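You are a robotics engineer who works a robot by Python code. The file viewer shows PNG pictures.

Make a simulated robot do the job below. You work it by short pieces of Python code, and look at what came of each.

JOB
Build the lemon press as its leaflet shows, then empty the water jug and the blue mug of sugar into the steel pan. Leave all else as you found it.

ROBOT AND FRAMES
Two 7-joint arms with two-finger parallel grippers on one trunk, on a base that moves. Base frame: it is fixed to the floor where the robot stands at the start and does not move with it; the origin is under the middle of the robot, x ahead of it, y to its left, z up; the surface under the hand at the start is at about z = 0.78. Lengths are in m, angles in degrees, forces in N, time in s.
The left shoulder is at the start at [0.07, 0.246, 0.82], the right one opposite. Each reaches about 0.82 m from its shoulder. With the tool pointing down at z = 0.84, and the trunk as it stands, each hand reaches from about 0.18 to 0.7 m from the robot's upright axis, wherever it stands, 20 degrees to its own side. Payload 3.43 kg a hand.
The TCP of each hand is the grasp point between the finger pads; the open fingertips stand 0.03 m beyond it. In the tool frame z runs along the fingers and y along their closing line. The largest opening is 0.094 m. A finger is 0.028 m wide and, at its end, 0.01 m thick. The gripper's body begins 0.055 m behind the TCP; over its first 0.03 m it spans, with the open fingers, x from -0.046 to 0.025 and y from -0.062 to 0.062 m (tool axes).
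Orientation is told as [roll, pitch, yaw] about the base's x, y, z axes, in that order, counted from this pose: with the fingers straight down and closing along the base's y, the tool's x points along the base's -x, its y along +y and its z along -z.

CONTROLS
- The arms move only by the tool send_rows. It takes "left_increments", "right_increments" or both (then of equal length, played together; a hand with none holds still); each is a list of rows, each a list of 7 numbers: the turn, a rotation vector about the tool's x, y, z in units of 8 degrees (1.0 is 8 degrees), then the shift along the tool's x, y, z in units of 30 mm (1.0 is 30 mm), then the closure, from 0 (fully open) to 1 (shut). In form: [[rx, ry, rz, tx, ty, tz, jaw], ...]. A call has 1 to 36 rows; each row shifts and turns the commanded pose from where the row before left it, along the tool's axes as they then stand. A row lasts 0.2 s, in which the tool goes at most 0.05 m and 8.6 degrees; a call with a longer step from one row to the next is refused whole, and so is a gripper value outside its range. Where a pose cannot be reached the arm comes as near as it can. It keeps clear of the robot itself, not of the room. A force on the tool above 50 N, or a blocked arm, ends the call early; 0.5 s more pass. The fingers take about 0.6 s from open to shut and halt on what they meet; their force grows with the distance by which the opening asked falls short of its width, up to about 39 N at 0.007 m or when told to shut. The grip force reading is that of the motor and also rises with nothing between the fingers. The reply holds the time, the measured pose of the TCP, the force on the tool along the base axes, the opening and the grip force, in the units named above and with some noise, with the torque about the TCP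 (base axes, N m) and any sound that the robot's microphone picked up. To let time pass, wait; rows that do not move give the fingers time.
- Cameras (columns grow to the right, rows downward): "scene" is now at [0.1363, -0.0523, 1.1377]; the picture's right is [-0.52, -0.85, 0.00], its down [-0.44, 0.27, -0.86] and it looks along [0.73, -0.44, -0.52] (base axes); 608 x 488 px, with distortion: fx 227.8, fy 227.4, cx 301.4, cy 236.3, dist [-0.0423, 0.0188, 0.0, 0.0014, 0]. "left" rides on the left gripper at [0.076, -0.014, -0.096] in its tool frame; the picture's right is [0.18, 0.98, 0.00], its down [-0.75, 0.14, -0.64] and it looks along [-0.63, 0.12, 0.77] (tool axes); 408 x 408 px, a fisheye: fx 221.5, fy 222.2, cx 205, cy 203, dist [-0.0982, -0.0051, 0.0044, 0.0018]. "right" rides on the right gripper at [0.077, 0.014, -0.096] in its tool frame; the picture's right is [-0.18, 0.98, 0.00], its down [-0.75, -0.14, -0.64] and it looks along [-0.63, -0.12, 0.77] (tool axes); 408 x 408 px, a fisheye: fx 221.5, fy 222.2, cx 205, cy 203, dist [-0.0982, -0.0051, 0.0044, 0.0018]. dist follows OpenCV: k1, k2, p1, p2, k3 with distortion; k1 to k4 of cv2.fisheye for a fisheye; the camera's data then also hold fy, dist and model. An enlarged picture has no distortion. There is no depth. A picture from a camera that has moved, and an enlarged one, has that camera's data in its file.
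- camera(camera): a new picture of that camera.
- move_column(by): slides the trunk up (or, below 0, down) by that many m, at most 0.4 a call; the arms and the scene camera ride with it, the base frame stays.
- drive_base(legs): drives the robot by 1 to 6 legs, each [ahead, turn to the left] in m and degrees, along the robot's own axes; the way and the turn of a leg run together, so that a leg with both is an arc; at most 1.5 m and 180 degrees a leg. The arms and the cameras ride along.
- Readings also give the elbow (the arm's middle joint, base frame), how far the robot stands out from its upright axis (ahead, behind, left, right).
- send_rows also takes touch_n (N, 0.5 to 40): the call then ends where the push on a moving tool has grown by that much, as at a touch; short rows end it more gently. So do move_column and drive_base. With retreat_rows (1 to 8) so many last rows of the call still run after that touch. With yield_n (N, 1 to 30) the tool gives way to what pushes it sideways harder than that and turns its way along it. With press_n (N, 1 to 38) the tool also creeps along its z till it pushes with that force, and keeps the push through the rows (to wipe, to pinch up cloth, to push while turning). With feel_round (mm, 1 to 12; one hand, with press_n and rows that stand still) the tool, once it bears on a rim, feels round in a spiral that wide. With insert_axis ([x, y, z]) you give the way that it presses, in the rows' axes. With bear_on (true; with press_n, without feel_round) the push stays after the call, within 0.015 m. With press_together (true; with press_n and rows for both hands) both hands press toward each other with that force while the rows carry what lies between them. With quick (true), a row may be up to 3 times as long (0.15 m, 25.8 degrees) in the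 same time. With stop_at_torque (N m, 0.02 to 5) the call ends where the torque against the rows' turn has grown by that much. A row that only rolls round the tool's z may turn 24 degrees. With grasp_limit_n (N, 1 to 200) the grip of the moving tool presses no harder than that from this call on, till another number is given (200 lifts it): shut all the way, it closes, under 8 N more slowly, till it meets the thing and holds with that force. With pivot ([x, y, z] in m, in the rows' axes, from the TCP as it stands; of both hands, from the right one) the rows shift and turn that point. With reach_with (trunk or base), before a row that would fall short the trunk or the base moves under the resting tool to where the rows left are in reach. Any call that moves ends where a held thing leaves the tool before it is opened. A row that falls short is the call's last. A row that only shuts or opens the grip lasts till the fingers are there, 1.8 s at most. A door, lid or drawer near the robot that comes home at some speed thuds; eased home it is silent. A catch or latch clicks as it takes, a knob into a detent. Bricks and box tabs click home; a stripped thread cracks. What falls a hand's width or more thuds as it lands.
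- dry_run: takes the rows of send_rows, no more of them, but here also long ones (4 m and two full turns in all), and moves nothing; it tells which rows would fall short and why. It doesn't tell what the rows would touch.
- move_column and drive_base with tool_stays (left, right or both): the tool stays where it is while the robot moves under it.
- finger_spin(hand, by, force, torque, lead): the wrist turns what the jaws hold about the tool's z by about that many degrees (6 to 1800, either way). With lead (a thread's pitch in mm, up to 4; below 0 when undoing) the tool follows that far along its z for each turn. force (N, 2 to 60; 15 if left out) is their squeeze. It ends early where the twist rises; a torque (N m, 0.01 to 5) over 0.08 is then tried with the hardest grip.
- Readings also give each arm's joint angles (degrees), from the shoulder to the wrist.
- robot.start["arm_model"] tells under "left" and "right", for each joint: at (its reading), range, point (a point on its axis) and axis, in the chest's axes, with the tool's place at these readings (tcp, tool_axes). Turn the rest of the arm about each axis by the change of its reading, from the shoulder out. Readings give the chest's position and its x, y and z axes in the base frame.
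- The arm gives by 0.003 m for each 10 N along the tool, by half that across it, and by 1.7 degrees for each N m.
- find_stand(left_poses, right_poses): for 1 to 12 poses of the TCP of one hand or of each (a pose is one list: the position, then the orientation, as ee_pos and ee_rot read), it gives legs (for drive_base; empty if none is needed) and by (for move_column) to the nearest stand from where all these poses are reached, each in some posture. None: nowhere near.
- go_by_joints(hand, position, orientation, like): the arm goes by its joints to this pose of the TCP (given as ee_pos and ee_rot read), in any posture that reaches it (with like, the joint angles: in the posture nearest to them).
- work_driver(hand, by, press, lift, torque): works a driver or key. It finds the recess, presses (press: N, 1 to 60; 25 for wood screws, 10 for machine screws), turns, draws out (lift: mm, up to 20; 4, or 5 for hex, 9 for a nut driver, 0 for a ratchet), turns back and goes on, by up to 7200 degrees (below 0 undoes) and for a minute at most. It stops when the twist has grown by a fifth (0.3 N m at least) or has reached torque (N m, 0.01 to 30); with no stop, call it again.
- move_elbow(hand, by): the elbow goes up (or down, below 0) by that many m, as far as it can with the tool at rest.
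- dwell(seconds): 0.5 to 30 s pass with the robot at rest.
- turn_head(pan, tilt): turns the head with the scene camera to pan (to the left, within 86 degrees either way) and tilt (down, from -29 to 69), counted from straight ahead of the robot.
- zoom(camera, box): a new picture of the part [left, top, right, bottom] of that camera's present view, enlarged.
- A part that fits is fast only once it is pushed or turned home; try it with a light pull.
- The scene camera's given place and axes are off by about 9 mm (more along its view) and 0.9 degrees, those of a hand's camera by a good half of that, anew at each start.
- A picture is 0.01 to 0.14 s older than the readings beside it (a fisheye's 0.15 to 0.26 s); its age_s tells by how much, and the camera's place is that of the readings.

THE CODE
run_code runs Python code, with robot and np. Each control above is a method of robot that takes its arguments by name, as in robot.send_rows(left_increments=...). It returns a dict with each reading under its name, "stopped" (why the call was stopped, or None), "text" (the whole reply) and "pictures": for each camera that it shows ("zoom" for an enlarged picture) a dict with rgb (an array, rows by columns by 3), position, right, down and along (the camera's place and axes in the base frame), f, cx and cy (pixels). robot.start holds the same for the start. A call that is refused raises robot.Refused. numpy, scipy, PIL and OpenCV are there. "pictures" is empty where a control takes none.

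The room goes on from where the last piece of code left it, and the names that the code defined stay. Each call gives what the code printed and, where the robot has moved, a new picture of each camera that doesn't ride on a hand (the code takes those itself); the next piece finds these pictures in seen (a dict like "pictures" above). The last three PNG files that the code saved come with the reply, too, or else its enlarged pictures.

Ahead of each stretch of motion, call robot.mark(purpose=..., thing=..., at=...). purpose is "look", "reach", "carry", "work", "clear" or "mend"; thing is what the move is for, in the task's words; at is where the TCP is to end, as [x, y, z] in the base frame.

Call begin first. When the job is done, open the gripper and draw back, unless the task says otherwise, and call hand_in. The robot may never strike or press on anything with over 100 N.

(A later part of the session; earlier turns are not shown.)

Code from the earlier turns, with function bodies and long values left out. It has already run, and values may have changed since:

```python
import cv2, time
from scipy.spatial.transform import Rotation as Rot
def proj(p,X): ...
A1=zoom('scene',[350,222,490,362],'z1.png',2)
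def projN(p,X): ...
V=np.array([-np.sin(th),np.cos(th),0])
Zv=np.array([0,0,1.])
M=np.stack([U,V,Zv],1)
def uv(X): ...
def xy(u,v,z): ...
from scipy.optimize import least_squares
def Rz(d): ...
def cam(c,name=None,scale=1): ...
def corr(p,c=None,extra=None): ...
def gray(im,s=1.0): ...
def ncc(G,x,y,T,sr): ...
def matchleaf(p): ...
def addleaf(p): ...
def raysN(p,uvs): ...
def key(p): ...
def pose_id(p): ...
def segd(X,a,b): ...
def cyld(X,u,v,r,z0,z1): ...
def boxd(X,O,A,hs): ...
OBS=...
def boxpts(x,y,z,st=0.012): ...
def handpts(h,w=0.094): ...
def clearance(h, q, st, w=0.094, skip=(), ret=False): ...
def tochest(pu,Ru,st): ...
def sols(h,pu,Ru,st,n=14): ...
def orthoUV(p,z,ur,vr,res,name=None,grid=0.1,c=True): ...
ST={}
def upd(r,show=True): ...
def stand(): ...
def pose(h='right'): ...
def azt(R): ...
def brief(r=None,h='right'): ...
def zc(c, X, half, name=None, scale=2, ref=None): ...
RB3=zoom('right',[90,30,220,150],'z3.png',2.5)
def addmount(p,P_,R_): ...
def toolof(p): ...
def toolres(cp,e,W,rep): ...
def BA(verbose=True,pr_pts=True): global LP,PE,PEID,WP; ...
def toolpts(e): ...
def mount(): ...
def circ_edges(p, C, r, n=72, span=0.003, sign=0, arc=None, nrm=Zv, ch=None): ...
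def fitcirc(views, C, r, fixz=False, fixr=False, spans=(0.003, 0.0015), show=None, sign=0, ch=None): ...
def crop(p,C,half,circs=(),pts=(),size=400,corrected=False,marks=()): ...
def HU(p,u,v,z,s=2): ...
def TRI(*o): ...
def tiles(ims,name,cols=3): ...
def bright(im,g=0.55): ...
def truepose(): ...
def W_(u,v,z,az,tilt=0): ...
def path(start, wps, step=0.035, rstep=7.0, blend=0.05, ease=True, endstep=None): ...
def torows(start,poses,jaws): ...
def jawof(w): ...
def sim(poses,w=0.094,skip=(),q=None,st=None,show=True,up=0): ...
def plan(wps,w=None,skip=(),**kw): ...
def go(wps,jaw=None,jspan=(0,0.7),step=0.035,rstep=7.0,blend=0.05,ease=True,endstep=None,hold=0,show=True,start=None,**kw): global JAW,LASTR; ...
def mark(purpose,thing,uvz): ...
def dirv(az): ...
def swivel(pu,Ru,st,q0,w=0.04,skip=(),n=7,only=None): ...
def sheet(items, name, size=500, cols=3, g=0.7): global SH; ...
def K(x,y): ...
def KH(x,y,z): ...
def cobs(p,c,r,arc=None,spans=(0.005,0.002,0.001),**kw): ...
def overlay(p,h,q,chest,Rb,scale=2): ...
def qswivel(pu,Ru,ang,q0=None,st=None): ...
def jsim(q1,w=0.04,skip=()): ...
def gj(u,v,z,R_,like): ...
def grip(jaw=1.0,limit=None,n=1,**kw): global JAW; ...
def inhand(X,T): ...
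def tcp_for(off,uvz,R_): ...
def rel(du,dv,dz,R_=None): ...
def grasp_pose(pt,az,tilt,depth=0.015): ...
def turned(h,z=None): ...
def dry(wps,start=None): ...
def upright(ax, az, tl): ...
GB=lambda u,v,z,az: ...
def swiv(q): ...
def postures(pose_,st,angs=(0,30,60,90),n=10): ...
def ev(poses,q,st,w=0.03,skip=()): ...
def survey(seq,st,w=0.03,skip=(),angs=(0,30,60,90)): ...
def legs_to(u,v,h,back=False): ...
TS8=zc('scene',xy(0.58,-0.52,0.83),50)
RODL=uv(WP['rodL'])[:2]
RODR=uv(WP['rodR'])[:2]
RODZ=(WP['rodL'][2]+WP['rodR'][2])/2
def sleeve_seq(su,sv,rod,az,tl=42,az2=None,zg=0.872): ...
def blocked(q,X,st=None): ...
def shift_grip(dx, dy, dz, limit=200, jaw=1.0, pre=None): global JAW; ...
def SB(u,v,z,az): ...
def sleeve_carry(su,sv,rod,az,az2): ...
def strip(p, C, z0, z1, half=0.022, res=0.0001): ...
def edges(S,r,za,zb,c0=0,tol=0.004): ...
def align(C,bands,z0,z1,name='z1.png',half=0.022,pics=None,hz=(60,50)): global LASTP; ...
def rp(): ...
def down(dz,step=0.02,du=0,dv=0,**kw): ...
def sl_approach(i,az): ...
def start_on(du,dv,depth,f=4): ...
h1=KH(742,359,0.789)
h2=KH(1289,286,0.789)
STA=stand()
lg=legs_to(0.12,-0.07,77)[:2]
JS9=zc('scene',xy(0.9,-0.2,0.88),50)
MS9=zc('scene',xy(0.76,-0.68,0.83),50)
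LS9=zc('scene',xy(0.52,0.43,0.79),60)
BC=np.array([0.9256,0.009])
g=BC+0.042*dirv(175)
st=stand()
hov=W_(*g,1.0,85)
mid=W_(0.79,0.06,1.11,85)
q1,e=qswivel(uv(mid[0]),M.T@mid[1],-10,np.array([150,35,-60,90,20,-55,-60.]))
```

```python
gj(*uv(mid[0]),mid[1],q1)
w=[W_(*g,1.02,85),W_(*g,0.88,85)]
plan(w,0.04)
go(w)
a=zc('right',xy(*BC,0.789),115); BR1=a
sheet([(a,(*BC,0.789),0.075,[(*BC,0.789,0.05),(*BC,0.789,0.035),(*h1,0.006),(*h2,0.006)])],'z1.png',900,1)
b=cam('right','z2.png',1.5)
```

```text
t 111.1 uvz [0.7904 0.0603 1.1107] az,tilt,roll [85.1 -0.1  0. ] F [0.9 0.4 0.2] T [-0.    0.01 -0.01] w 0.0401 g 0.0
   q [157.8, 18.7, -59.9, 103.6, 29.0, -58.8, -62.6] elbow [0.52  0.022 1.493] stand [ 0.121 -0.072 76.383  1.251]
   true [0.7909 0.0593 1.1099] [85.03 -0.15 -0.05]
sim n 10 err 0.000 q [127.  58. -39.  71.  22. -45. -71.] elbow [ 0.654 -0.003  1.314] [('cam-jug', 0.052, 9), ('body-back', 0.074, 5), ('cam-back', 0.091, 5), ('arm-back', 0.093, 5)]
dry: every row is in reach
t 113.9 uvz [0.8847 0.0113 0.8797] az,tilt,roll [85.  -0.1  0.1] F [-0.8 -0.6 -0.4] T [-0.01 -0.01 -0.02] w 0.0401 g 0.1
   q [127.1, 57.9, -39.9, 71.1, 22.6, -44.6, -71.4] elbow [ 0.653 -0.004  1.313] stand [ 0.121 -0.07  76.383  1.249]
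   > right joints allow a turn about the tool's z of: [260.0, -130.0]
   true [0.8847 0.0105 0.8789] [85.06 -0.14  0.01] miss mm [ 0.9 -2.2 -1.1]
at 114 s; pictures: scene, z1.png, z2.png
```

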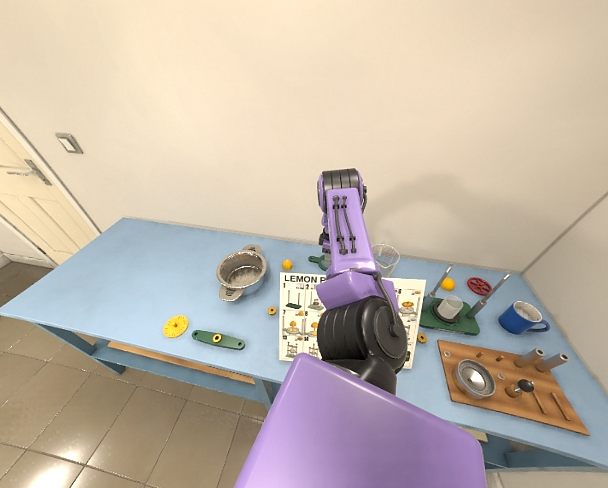

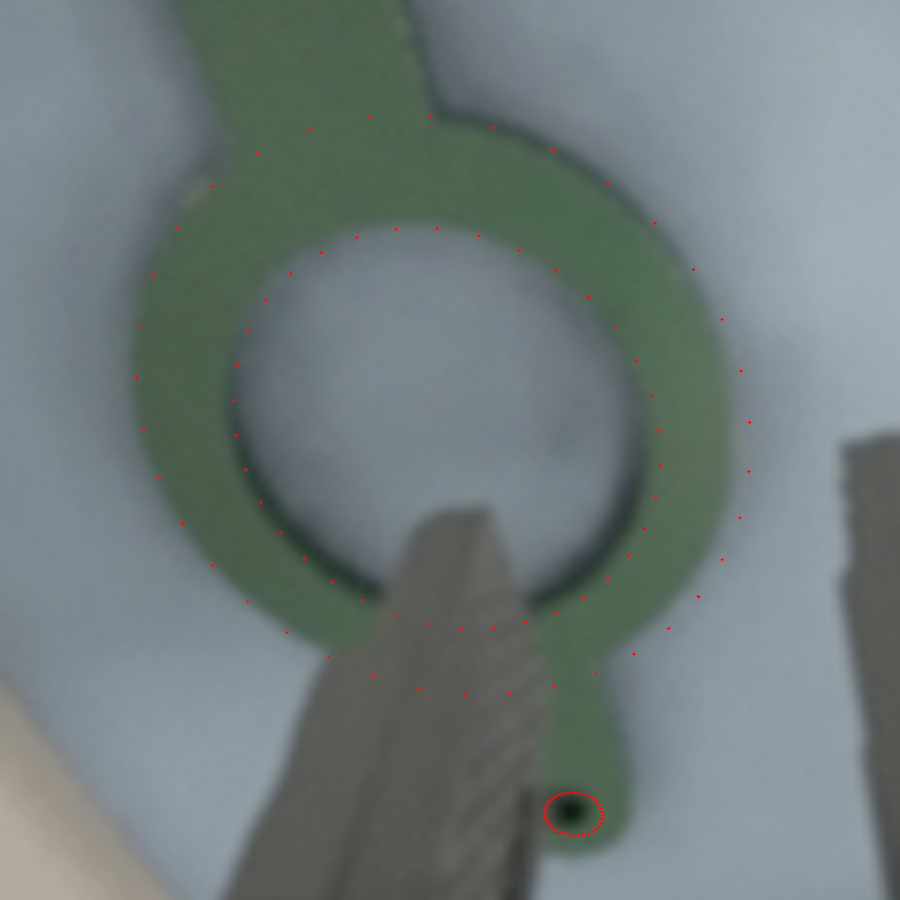

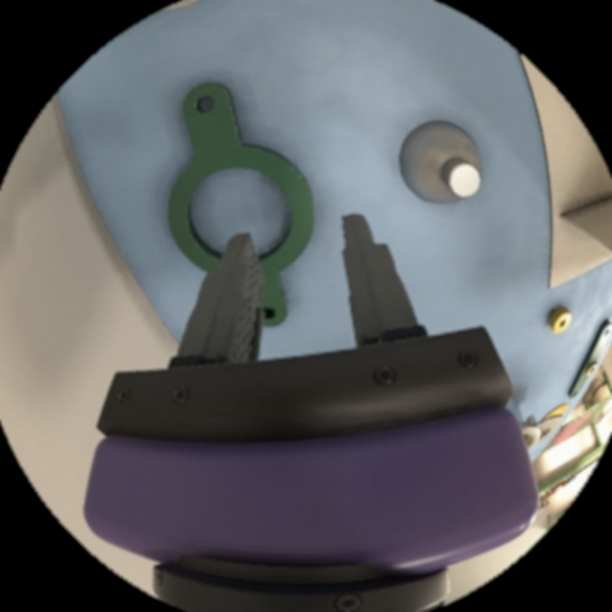

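```python
GCH=(-1,1.6,-0.6)
c,r=fitcirc([(BR1,[(130,50)])],(0.9275,0.0075,0.789),0.0345,fixz=True,spans=(0.003,0.001),ch=GCH)
H2=zc('right',xy(*h2),34); H1=zc('right',xy(*h1),34); DM1=zc('right',xy(0.775,0.02,0.80),50)
a,_=fitcirc([H2],h2+[0.002,-0.0015,0],0.0058,fixz=True,spans=(0.003,0.001),ch=GCH)
sheet([(H2,h2,0.015,[(*a,_)]),(H1,h1,0.015,[(*h1,0.0058)]),(DM1,(0.775,0.02,0.80),0.05)],'z1.png',450,3)
BC=c[:2]; yaw=np.degrees(np.arctan2(*(c-a)[1::-1])); print(yaw,np.linalg.norm(c-a))
g=BC+0.0404*dirv(yaw+90)
go([W_(*g,0.812,yaw)],step=0.02,endstep=0.003)
grip(1.0)
T0=truepose()
```

```text
Traceback (most recent call last):
  File "code77", line 3, in <module>
    c,r=fitcirc([(BR1,[(130,50)])],(0.9275,0.0075,0.789),0.0345,fixz=True,spans=(0.003,0.001),ch=GCH)
        ~~~~~~~^^^^^^^^^^^^^^^^^^^^^^^^^^^^^^^^^^^^^^^^^^^^^^^^^^^^^^^^^^^^^^^^^^^^^^^^^^^^^^^^^^^^^^
  File "code24", line 36, in fitcirc
    s=least_squares(f,np.r_[C,r],loss='cauchy',x_scale=0.001); C=s.x[:3]; r=s.x[3]
  File "code24", line 35, in f
    return np.r_[np.concatenate(o),(x[2]-z0)/(1e-6 if fixz else 0.003),(x[3]-r0)/(1e-6 if fixr else 0.003)]
                 ~~~~~~~~~~~~~~^^^
ValueError: need at least one array to concatenate
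at 114 s; pictures: none, as the robot has not moved
```

```python
def circ_edges(p,C,r,n=72,span=0.003,sign=0,arc=None,nrm=Zv,ch=None):
    q=corr(p); g=cv2.GaussianBlur(p['rgb'].astype(np.float32),(0,0),0.7 if p['cam']=='scene' else 1.2)
    e1=np.cross(V,nrm); e1/=np.linalg.norm(e1); e2=np.cross(nrm,e1); out=[]; ms=[]
    for a in np.linspace(0,360,n,endpoint=False):
        if arc is not None and not any((a-a0)%360<=(a1-a0)%360 for a0,a1 in arc): continue
        d=e1*np.cos(np.radians(a))+e2*np.sin(np.radians(a)); rs=np.linspace(r-span,r+span,41)
        u,v=projN(q,C+rs[:,None]*d)
        if u.min()<1 or v.min()<1 or u.max()>g.shape[1]-2 or v.max()>g.shape[0]-2: continue
        s=cv2.remap(g,u[None].astype(np.float32),v[None].astype(np.float32),cv2.INTER_CUBIC)[0]
        if ch is not None: s=s@np.array(ch,float)[:,None]
        ds=s[8:]-s[:-8]
        m=np.linalg.norm(ds,axis=1) if sign==0 else sign*ds.sum(1)
        k=m.argmax()
        if 0<k<len(m)-1 and m[k]>0.5:
            o=0.5*(m[k-1]-m[k+1])/(m[k-1]-2*m[k]+m[k+1]-1e-9); kk=k+4+o
            out.append((np.interp(kk,np.arange(41),u),np.interp(kk,np.arange(41),v))); ms.append(m[k])
    ms=np.array(ms)
    return np.array(out)[ms>0.3*np.median(ms)] if len(out) else np.zeros((0,2))
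GCH=(0,1,-1)
c,r=fitcirc([(BR1,[(130,50)])],(0.9275,0.0075,0.789),0.0345,fixz=True,spans=(0.004,0.002),ch=GCH)
H2=zc('right',xy(*h2),34); H1=zc('right',xy(*h1),34); DM1=zc('right',xy(0.775,0.02,0.80),50)
a,ra=fitcirc([H2],h2+[0.002,-0.0015,0],0.0058,fixz=True,spans=(0.004,0.002),ch=GCH)
sheet([(BR1,c,0.055,[(*c,r)]),(H2,h2,0.015,[(*a,ra)]),(H1,h1,0.015,[(*h1,0.0058)]),(DM1,(0.775,0.02,0.80),0.05)],'z1.png',400,4)
```

```text
circle [0.9263 0.0067 0.789 ] dia 0.0674 n [56] med mm 0.36 inl 0.68
circle [ 0.92   -0.0724  0.789 ] dia 0.0117 n [72] med mm 0.05 inl 1.00
at 114 s; pictures: z1.png
```

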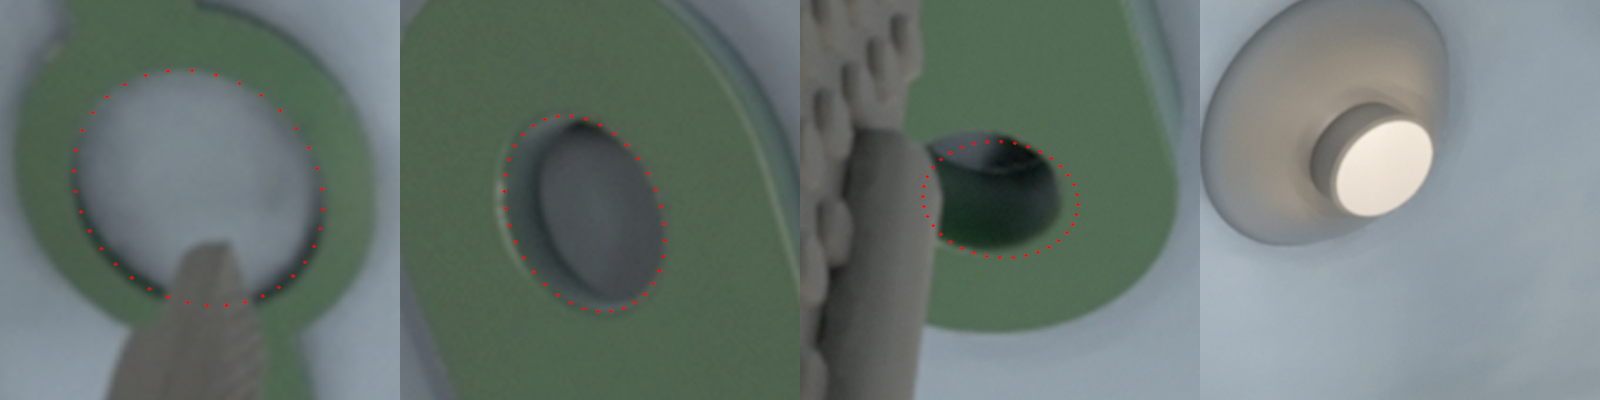

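```python
b=KH(988,191,0.789); DOBS=[K(1384,167)]
BC=((a+b)/2)[:2]; yaw=np.degrees(np.arctan2(*(b-a)[1::-1])); print(BC,yaw,np.linalg.norm(b-a))
g=BC+0.0404*dirv(yaw+90)
go([W_(*g,0.812,yaw)],step=0.02,endstep=0.003)
grip(1.0)
T0=truepose()
H2=zc('right',xy(*a),34); H1=zc('right',xy(*b),34); BR2=zc('right',xy(*BC,0.789),90)
sheet([(BR2,(*BC,0.789),0.06,[(*BC,0.789,0.0345),(*BC,0.789,0.049)]),(H2,a,0.015,[(*a,0.0058)]),(H1,b,0.015,[(*b,0.0058)])],'z1.png',500,3)
```

```text
[0.9267 0.0087] 85.25994873930927 0.16262629508444165
t 115.7 uvz [0.8849 0.0158 0.8133] az,tilt,roll [85.1  0.2  0. ] F [ 0.4 -0.3  0. ] T [-0.    0.04  0.01] w 0.0401 g 0.1
   q [105.4, 64.0, -19.0, 60.3, 19.9, -42.6, -70.2] elbow [ 0.664 -0.005  1.255] stand [ 0.122 -0.07  76.383  1.249]
   > right joints allow a turn about the tool's z of: [260.0, -130.0]
   true [0.8866 0.0143 0.8127] [85.08  0.18  0.04] miss mm [0.2 2.3 0.7]
t 116.3 uvz [0.8848 0.0161 0.8134] az,tilt,roll [85.1  0.2  0. ] F [-0.4 -0.6  0.8] T [-0.   -0.11  0.02] w 0.0168 g 38.6
   q [105.3, 64.0, -18.9, 60.3, 19.9, -42.7, -70.1] elbow [ 0.664 -0.005  1.255] stand [ 0.121 -0.07  76.383  1.249]
   > right joints allow a turn about the tool's z of: [260.0, -130.0]
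at 116 s; pictures: scene, z1.png
```

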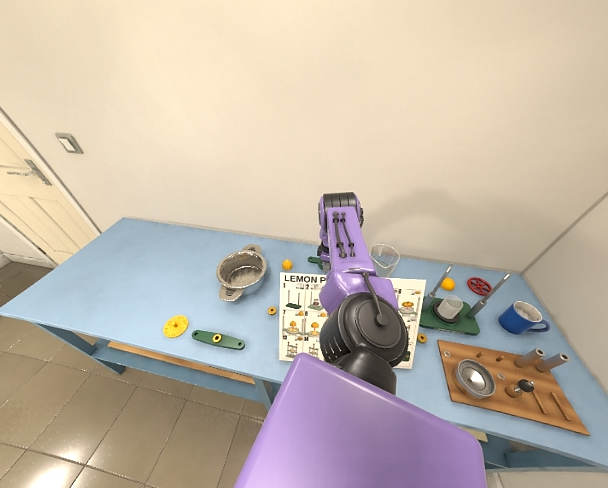

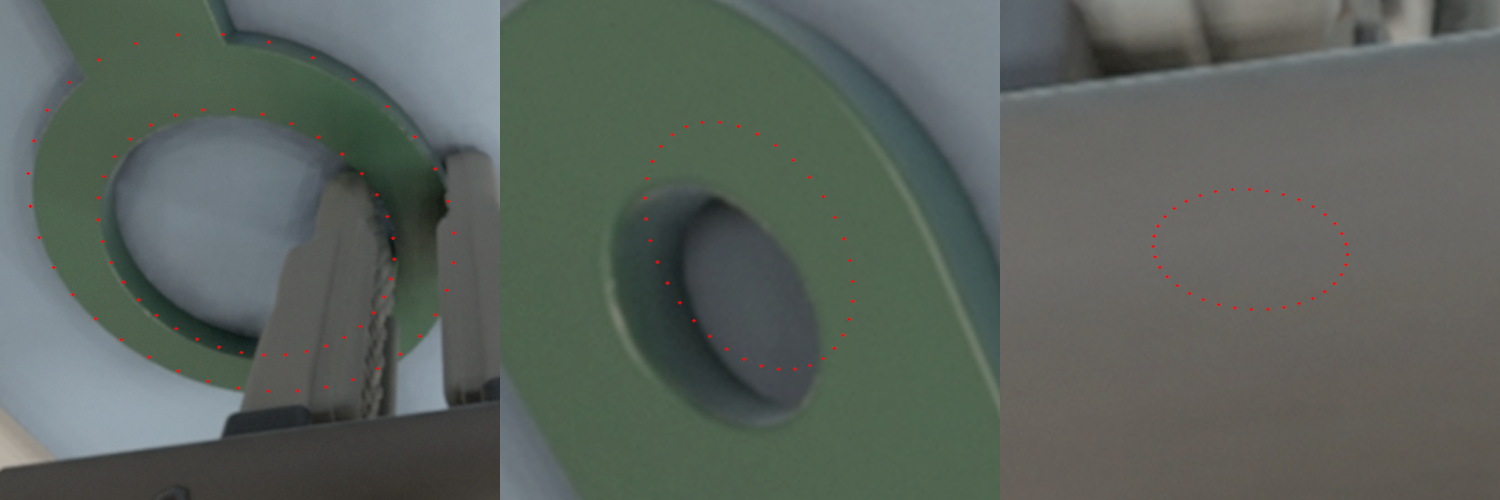

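```python
def restand(pose_,st_to,st_from=None):
    # the pose now that becomes pose_ once the robot stands at st_to
    st_from=st_from or stand(); p_,R_=tochest(uv(pose_[0]),M.T@pose_[1],(*st_to[:3],st_from[3])); Rb=Rz(st_from[2])
    return (M@(Rb@p_+[st_from[0],st_from[1],st_from[3]]),M@Rb@R_)
RYAW=np.degrees(np.arctan2(*(RODL-RODR)[::-1])); RC=(RODL+RODR)/2; print(RYAW,RC)
tgt=W_(*(RC+0.041*dirv(RYAW+90)),1.12,RYAW)
car=restand(tgt,STA); print(uv(car[0]),azt(car[1]))
s0=pose()
w=[(s0[0]+xy(0,0,0.12),s0[1]),W_(0.84,0.05,1.12,95),car]
q=plan(w,0.02,blend=0.06)
print(ev(path(tgt,[(tgt[0]-xy(0,0,0.19),tgt[1])]),q,STA,0.02),blocked(q,(*RODL,RODZ),STA))
```

```text
91.24769351604544 [ 0.7524 -0.4443]
[0.6462 0.3325 1.12  ] [143.2889   0.       0.    ]
sim n 21 err 0.000 q [147.   8. -20.  91.  23. -65. -74.] elbow [0.468 0.1   1.474] [('cam-jug', 0.048, 0), ('body-back', 0.072, 0), ('cam-back', 0.089, 0), ('arm-back', 0.091, 1)]
dry: every row is in reach
('err 0.000 q6min 40 lim (24, 1) clr 0.022 cam-rodR sw -5..-4', array([122.5037,  13.662 , -14.727 ,  87.1133,  19.6739, -40.4818, -83.3476])) 0.151
at 116 s; pictures: scene
```

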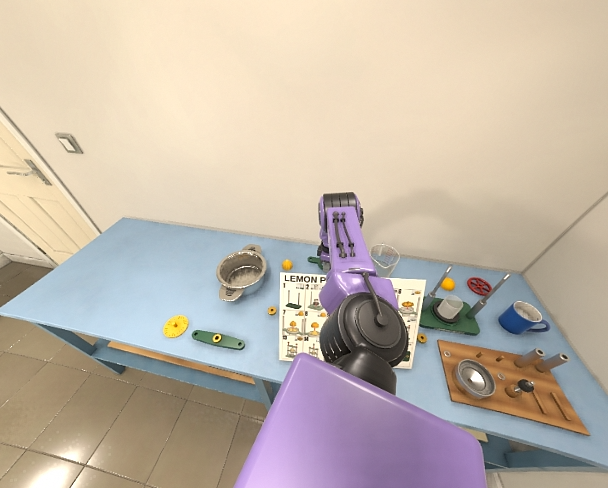

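```python
mark('carry','the green ring bracket',(0.712,-0.445,1.12))
go(w,blend=0.06,step=0.04,rstep=7)
R10=cam('right'); PN10=zc('right',xy(0.77,0.33,0.85),70); ST10=zc('right',xy(0.505,0.517,0.79),34); NB10=zc('right',xy(0.637,0.19,0.79),34); BB10=zc('right',xy(0.492,0.34,0.79),60)
def back_to(st):
    lg=legs_to(st[0],st[1],st[2],back=True)
    if abs(lg[0][1])<1.5: lg[2][1]+=lg[0][1]; lg=lg[1:]
    print(lg); upd(robot.drive_base(legs=lg))
back_to(STA)
upd(robot.turn_head(pan=-40,tilt=42),False)
T1=truepose(); print(uv(T1[0]),azt(T1[1]))
a=zc('scene',xy(*RC,1.07),60); b=cam('right','z2.png',2)
sheet([(a,(*RC,1.07),0.13)],'z1.png',900,1)
```

```text
t 120.8 uvz [0.6435 0.3315 1.1194] az,tilt,roll [143.3   0.1   0.3] F [ 0.7  0.2 -1.1] T [-0.06  0.03  0.02] w 0.0167 g 38.8
   q [146.7, 7.4, -20.4, 90.9, 24.2, -65.6, -73.7] elbow [0.463 0.103 1.472] stand [ 0.121 -0.071 76.383  1.251]
   > right joints allow a turn about the tool's z of: [260.0, -150.0]
   true [0.6444 0.3311 1.1199] [143.29   0.01   0.25] miss mm [-1.8 -1.4 -0.1]
[[-0.21405524987722213, 0], [0, -52.04124212434711]]
t 125.0 uvz [ 0.7113 -0.4417  1.1197] az,tilt,roll [91.4  0.  -0.3] F [-0.2  0.6 -1.6] T [-0.02  0.05 -0.06] w 0.0167 g 38.7
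   q [147.1, 7.3, -20.4, 91.5, 23.9, -64.6, -73.9] elbow [ 0.417 -0.448  1.476] stand [ 0.07  -0.282 24.612  1.251]
[ 0.7114 -0.444   1.1204] [91.4374  0.1301 -0.3067]
at 126 s; pictures: scene, z2.png, z1.png
```

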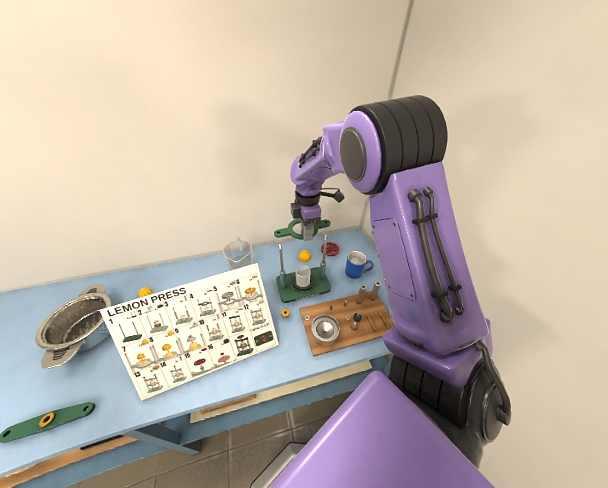

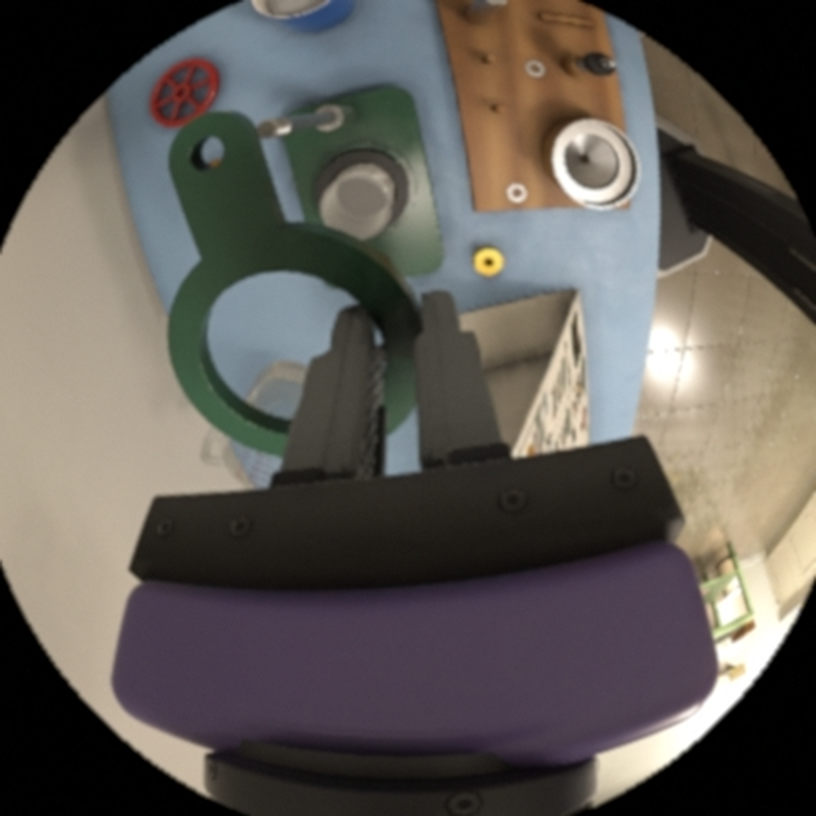

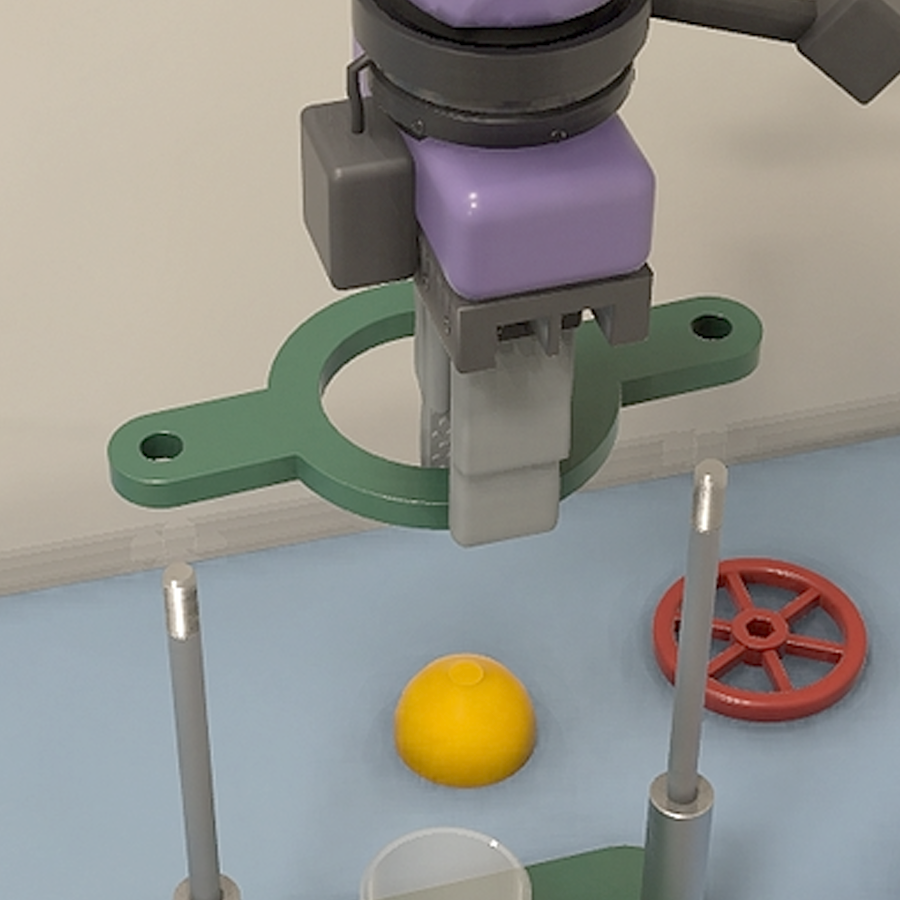

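```python
def fitbody(obs,C,Rb,anch=(),iters=((0.003),(0.0015),(0.001)),prior=(0.01,0.1),name='z1.png',size=380,cols=4):
    # obs: (pic,centre in body frame,r,arc,kw); anch: (pic,uvz,r) fixed level circles seen in the same pictures
    # unknown: body pose, and a shift of each camera
    x=np.zeros(12); C0=xy(*C)
    def cams(x,p): return corr(p,None,np.r_[x[6:9] if p['cam']=='right' else x[9:12],0,0,0])
    def body(x): return C0+x[:3],Rot.from_rotvec(x[3:6]).as_matrix()@Rb
    for sp in iters:
        Cb,R_=body(x); E=[]
        for p,c,r,arc,kw in obs:
            sh=x[6:9] if p['cam']=='right' else x[9:12]
            E.append((p,np.array(c),r,circ_edges(p,Cb+R_@c-sh,r,span=min(sp,0.7*r),arc=arc,nrm=R_[:,2],**kw),True))
        for p,c,r in anch:
            sh=x[6:9] if p['cam']=='right' else x[9:12]
            E.append((p,xy(*c),r,circ_edges(p,xy(*c)-sh,r,n=36,span=min(sp,0.5*r)),False))
        D=[raysN(corr(p),e) if len(e) else np.zeros((0,3)) for p,c,r,e,b in E]; O=[corr(e[0])['position'] for e in E]
        def f(x):
            Cb,R_=body(x); o=[]
            for (p,c,r,e,b),d,o_ in zip(E,D,O):
                o_=o_+(x[6:9] if p['cam']=='right' else x[9:12]); cc,n=(Cb+R_@c,R_[:,2]) if b else (c,Zv)
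                X=o_+d*(((cc-o_)@n)/(d@n))[:,None]; e_=(np.linalg.norm(X-cc,axis=1)-r)/0.0003; o.append(e_/(1+e_**2)**0.35*0.5)
            return np.r_[np.concatenate(o),x[:3]/prior[0],x[3:6]/prior[1],x[6:9]/0.0012,x[9:12]/0.0004]
        s=least_squares(f,x,x_scale=0.001); x=s.x
    Cb,R_=body(x); sd=np.sqrt(np.diag(np.linalg.inv(s.jac.T@s.jac)))
    print('body',uv(Cb).round(4),'normal lean deg (u,v)',np.degrees(uv(R_[:,2])[:2]).round(2),'yaw',np.degrees(np.arctan2(*uv(R_[:,0])[1::-1])).round(2),'cam shifts',(uv(x[6:9])*1e3).round(1),(uv(x[9:12])*1e3).round(1),'sd',(sd[:3]*1e3).round(1),np.degrees(sd[3:6]).round(2))
    ims=[]
    for p,c,r,e,b in E:
        q=cams(x,p); cc,n=(Cb+R_@c,R_[:,2]) if b else (c,Zv); e1=np.cross(V,n); e1/=np.linalg.norm(e1); e2=np.cross(n,e1)
        im=bright(crop(q,cc,r*1.3+0.004,[],e,size=size,corrected=True),0.7).copy(); c0=proj(q,cc); hp=max(np.linalg.norm(proj(q,cc+(r*1.3+0.004)*d)-c0) for d in (q['right'],q['down']))
        for a in np.radians(np.arange(0,360,10)):
            w=(proj(q,cc+r*(e1*np.cos(a)+e2*np.sin(a)))-c0)*size/(2*hp)+size/2; cv2.circle(im,(int(w[0]*16),int(w[1]*16)),20,(255,0,0),-1,cv2.LINE_AA,4)
        ims.append(im)
    tiles(ims,name,cols)
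    return Cb,R_,x
def brk_fit(C,yaw):
    Rb=M@Rz(yaw); Cw=xy(*C); hR=Cw-0.082*Rb[:,0]; hL=Cw+0.082*Rb[:,0]
    sR=zc('scene',(hR+xy(*RODR,RODZ))/2,50); hRp=zc('right',hR,40); ring=zc('right',Cw,80); rr=zc('right',xy(*RODR,RODZ),34); sA=zc('scene',Cw-xy(0,0,0.02),50)
    k={}
    obs=[(sA,(0.082,0,0),0.006,None,k),(sA,(-0.082,0,0),0.006,None,k),(sA,(0,0,0),0.0345,[(10,150)],k),(sA,(0,0,0),0.049,[(10,65),(115,155)],k),(hRp,(-0.082,0,0),0.006,None,k),(ring,(0,0,0),0.0345,[(215,100)],k),(ring,(0,0,0),0.049,[(295,65)],k)]
    return fitbody(obs,C,Rb,[(sA,(*RODL,RODZ),0.004),(sA,(*RODR,RODZ),0.004),(rr,(*RODR,RODZ),0.004)],cols=5,size=320)
hl=KH(161,446,1.0965); hr=KH(712,326,1.0965); print(hl,hr,np.linalg.norm(hl-hr))
Cb,Rb_,x=brk_fit((hl+hr)/2,np.degrees(np.arctan2(*(hl-hr)[1::-1])))
```

```text
[ 0.7446 -0.36    1.0965] [ 0.7564 -0.5237  1.0965] 0.16412473914678438
body [ 0.7527 -0.4419  1.0945] normal lean deg (u,v) [-1.43  0.32] yaw 93.63 cam shifts [-0.2  1.3 -0.8] [0.2 0.2 0. ] sd [0.3 0.2 0.4] [0.16 0.25 0.17]
at 126 s; pictures: z1.png
```

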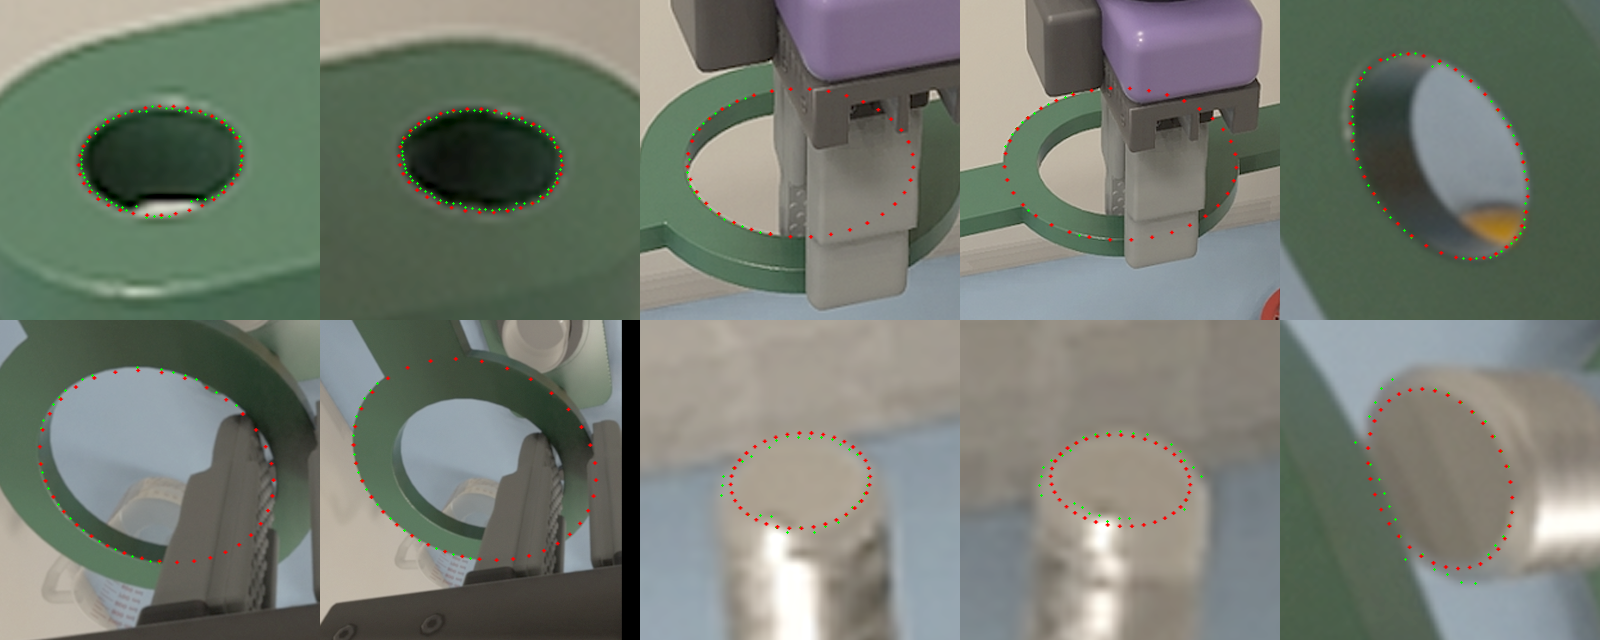

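```python
def move_body(Cb,Rb_,Ct,Rt,via=(),**kw):
    s=pose(); dR=Rt@Rb_.T; tg=(Ct+dR@(s[0]-Cb),dR@s[1])
    return go([(tg[0]+v_,tg[1]) for v_ in via]+[tg],start=s,**kw)
move_body(Cb,Rb_,xy(*RC,RODZ+0.010+0.005),M@Rz(RYAW),step=0.012)
Cb,Rb_,x=brk_fit(np.r_[RC,RODZ+0.015],RYAW)
```

```text
t 128.0 uvz [ 0.7113 -0.4426  1.0848] az,tilt,roll [89.2  0.3  1.1] F [-0.4 -0.1 -2.5] T [ 0.01  0.04 -0.01] w 0.0167 g 38.9
   q [142.7, 8.6, -19.7, 90.9, 23.8, -61.6, -73.3] elbow [ 0.432 -0.446  1.458] stand [ 0.071 -0.282 24.629  1.251]
   > right joints allow a turn about the tool's z of: [260.0, -150.0]
   true [ 0.7115 -0.4424  1.0846] [89.1   0.34  1.24] miss mm [-0.1  0.6 -0.1]
body [ 0.7517 -0.4439  1.0592] normal lean deg (u,v) [-0.09  0.02] yaw 91.55 cam shifts [-0.2 -0.6  0.6] [-0.  0. -0.] sd [0.4 0.3 0.5] [0.17 0.27 0.18]
at 128 s; pictures: scene, z1.png
```

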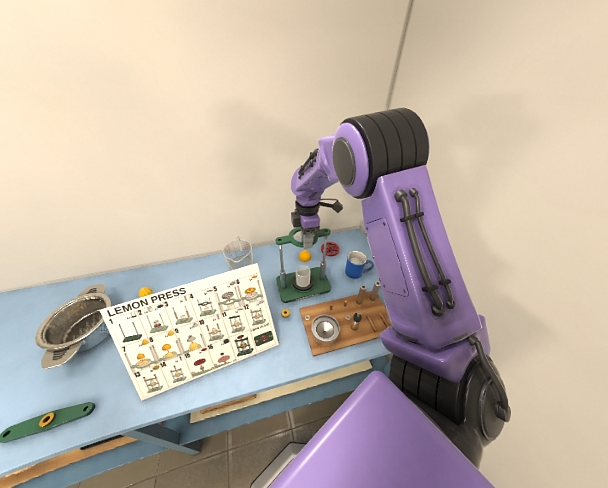

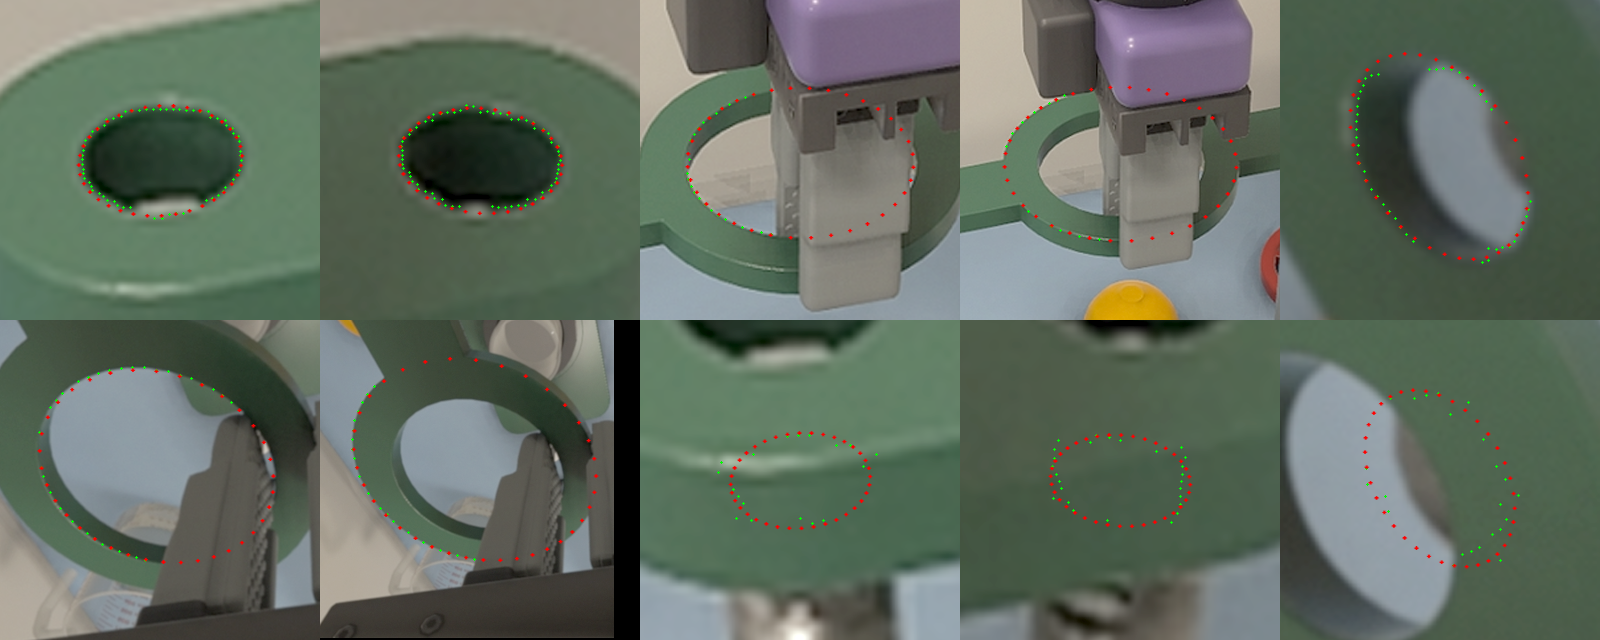

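```python
mark('work','the green ring bracket',(0.711,-0.443,0.934))
r=start_on(-0.0006,-0.0003,0.024)
a=zc('scene',xy(*RC,1.03),50); sheet([(a,(*RC,1.03),0.11)],'z1.png',800,1)
```

```text
t 129.9 uvz [ 0.7117 -0.4418  1.0602] az,tilt,roll [89.2  0.3  1.1] F [-0.2  0.5 -2.2] T [-0.03  0.06 -0.01] w 0.0167 g 38.9
   q [140.0, 9.4, -19.1, 91.3, 22.9, -57.9, -74.6] elbow [ 0.443 -0.442  1.449] stand [ 0.071 -0.282 24.629  1.251]
   > right joints allow a turn about the tool's z of: [270.0, -150.0]
   true [ 0.712  -0.4435  1.0594] [89.08  0.24  1.38] miss mm [ 1.3 -0.6 -1.4]
at 130 s; pictures: scene, z1.png
```

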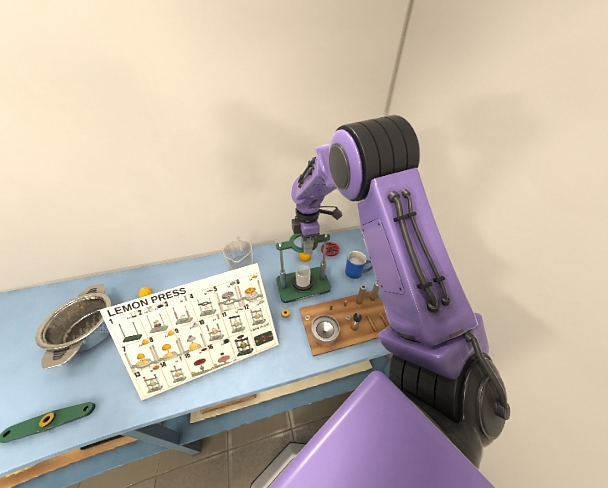

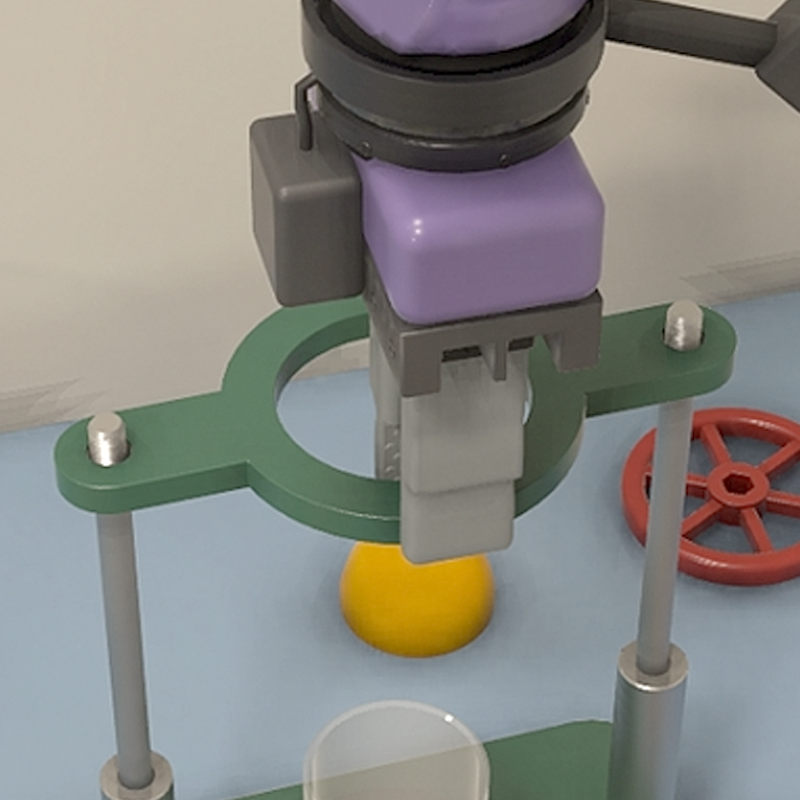

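```python
down(0.113,step=0.015,yield_n=2)
down(0.025,step=0.004,ease=False,touch_n=4)
a=zc('scene',xy(*RC,0.9),50); FS=zc('scene',xy(0.525,-0.46,0.83),50); FR=zc('right',xy(0.525,-0.46,0.83),60)
c,r=fitcirc([(FS,[(270,90)]),(TS8,[(260,80)]),(A1,[(240,60)]),(RB3,[(300,120)])],(0.5247,-0.4601,0.836),0.0465,spans=(0.003,0.0012))
sheet([(a,(*RC,0.9),0.11),(FS,c,0.065,[(*c,r)]),(FR,c,0.065,[(*c,r)]),(A1,c,0.065,[(*c,r)])],'z1.png',600,2)
```

```text
t 132.4 uvz [ 0.7112 -0.4424  0.9482] az,tilt,roll [89.2  0.3  1.1] F [-0.7 -0.2 -1.7] T [-0.    0.06 -0.01] w 0.0167 g 38.5
   q [125.0, 13.5, -14.9, 87.4, 19.7, -44.2, -79.1] elbow [ 0.489 -0.442  1.387] stand [ 0.071 -0.282 24.629  1.251]
   > right joints allow a turn about the tool's z of: [270.0, -140.0]
   true [ 0.7128 -0.4438  0.9473] [89.19  0.21  1.19] miss mm [ 1.1 -2.   0.1]
t 134.1 uvz [ 0.7112 -0.4424  0.9342] az,tilt,roll [89.1  0.2  1.2] F [ 0.3  0.6 -3.1] T [ 0.01  0.05 -0.02] w 0.0167 g 39.7
   q [122.9, 14.0, -14.2, 86.3, 19.4, -43.1, -79.4] elbow [ 0.495 -0.445  1.377] stand [ 0.071 -0.282 24.629  1.251]
   STOPPED: stopped in row 6 (right hand): the force on the tool changed by as much as was asked; the commanded pose now lies on the row's line, as far along as the tool got
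   > right joints allow a turn about the tool's z of: [270.0, -140.0]
   > stopped in row 6 (right hand): the force on the tool changed by as much as was asked; the commanded pose now lies on the row's line, as far along as the tool got
   true [ 0.7132 -0.4437  0.9351] [89.1   0.27  1.18] miss mm [ 2.  -1.3 11.9]
circle [ 0.5252 -0.461   0.8363] dia 0.0923 n [30, 30, 33, 28] med mm 0.34 inl 0.60
at 134 s; pictures: scene, z1.png
```

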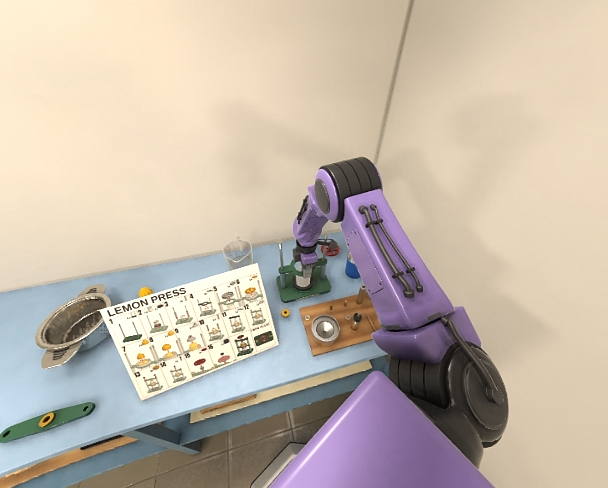

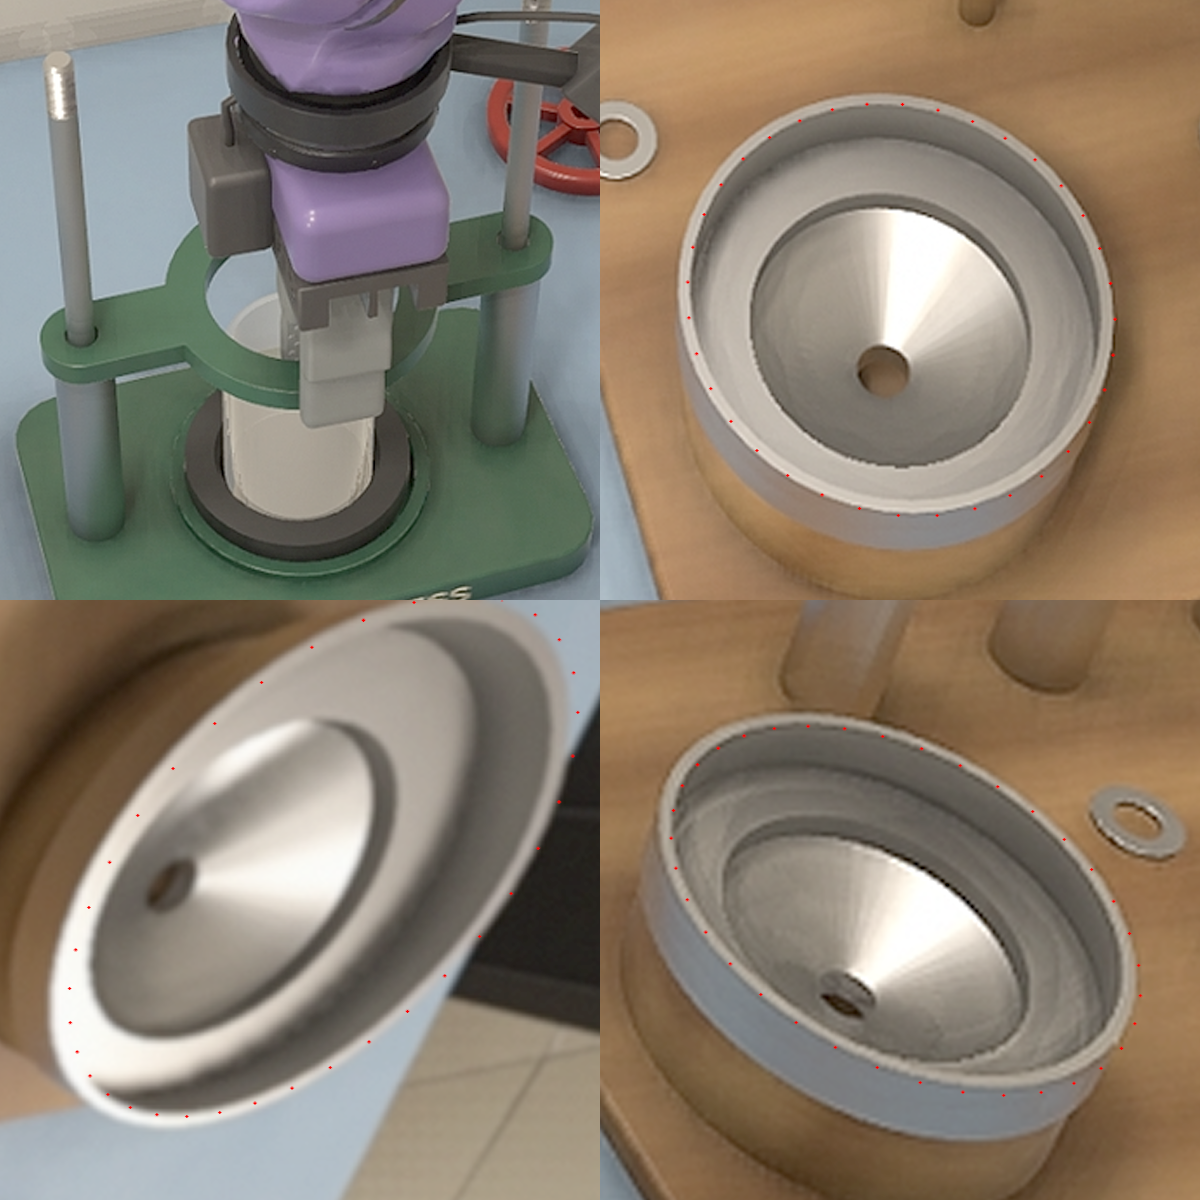

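```python
mark('clear','the green ring bracket',(0.70,-0.444,0.98))
grip(jawof(0.035))
OBS['bracket']=lambda X: np.minimum(cyld(X,*RC,0.049,0.898,0.908),segd(X,(*RODL,0.9),(*RODR,0.9))-0.014)
FU=np.array([0.5265,-0.460]); s0=pose(); q=np.array(ST['right_joint angles'])
for az in (90,65):
    g=FU+0.0447*dirv(az+90); gp=RC+0.0447*dirv(az+90)
    w=[(s0[0]+xy(-0.005,0,0.045),s0[1]),W_(*g,0.95,az),W_(*g,0.856,az)]
    w2=[W_(*g,0.95,az),W_(0.62,gp[1],1.02,az),W_(*gp,1.01,az),W_(*gp,0.947,az)]
    dry(w+w2); s,q2=ev(path(s0,w),q,stand(),0.035,('funnel','bracket')); print(s,q2.round()); s,q2=ev(path(w[-1],w2),q2,stand(),0.005,('funnel','bracket')); print(s,q2.round())
```

```text
t 134.7 uvz [ 0.7111 -0.4423  0.9344] az,tilt,roll [89.1  0.2  1.2] F [ 0.8 -0.3 -0.7] T [-0.01  0.02  0.  ] w 0.0349 g 0.0
   q [122.8, 14.0, -14.2, 86.2, 19.4, -43.1, -79.3] elbow [ 0.496 -0.445  1.378] stand [ 0.07  -0.282 24.629  1.251]
   > right joints allow a turn about the tool's z of: [270.0, -140.0]
dry: every row is in reach
err 0.000 q6min 1 lim (5, 4) clr 0.026 cam-rodR sw -4..1 [125.  19. -11. 130.   6.   9. -98.]
err 0.000 q6min 0 lim (6, 4) clr 0.029 cam-rodR sw -5..1 [126.  13. -15.  90.  20. -41. -81.]
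dry: every row is in reach
err 0.000 q6min 0 lim (6, 4) clr 0.026 cam-rodR sw -5..3 [124.  17.  -8. 129.  18.   8. -81.]
err 0.000 q6min 2 lim (7, 4) clr 0.022 body-rodL sw -12..2 [123.   7. -18.  88.  31. -44. -60.]
at 135 s; pictures: scene
```

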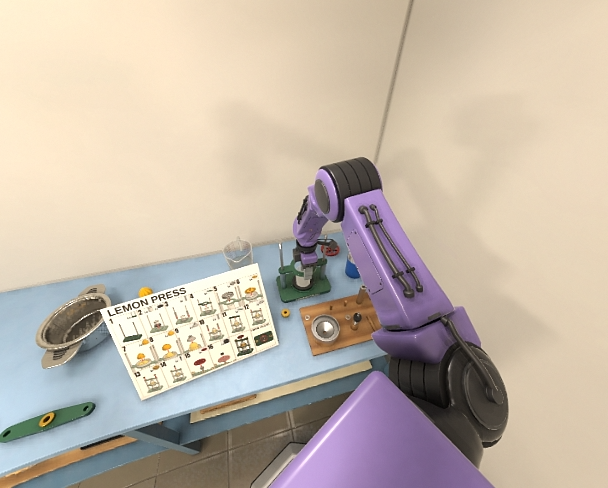

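```python
az=90; g=FU+0.0447*dirv(az+90)
w=[(s0[0]+xy(-0.005,0,0.045),s0[1]),W_(*g,0.945,az),W_(*g,0.89,az)]
mark('reach','the steel funnel',(*g,0.856))
go(w,blend=0.04)
FR=zc('right',xy(*FU,0.837),95)
c,r=fitcirc([(FR,[(215,75)])],(*FU,0.837),0.047,fixz=True,spans=(0.002,0.001))
sheet([(FR,c,0.06,[(*c,r),(*FU,0.837,0.047)])],'z1.png',800,1)
```

```text
t 137.7 uvz [ 0.478  -0.4581  0.8887] az,tilt,roll [90.   0.3  0. ] F [-0.1 -0.9 -0.7] T [ 0.01  0.04 -0.03] w 0.0349 g 0.1
   q [132.1, 16.2, -13.2, 134.8, 3.5, 5.5, -92.3] elbow [ 0.476 -0.463  1.412] stand [ 0.07  -0.282 24.629  1.251]
   > right joints allow a turn about the tool's z of: [360.0, -170.0]
   true [ 0.4802 -0.4584  0.8895] [89.99  0.34 -0.04] miss mm [-1.6  1.6 -0.5]
circle [ 0.5274 -0.46    0.837 ] dia 0.0917 n [36] med mm 0.31 inl 0.75
at 138 s; pictures: scene, z1.png
```

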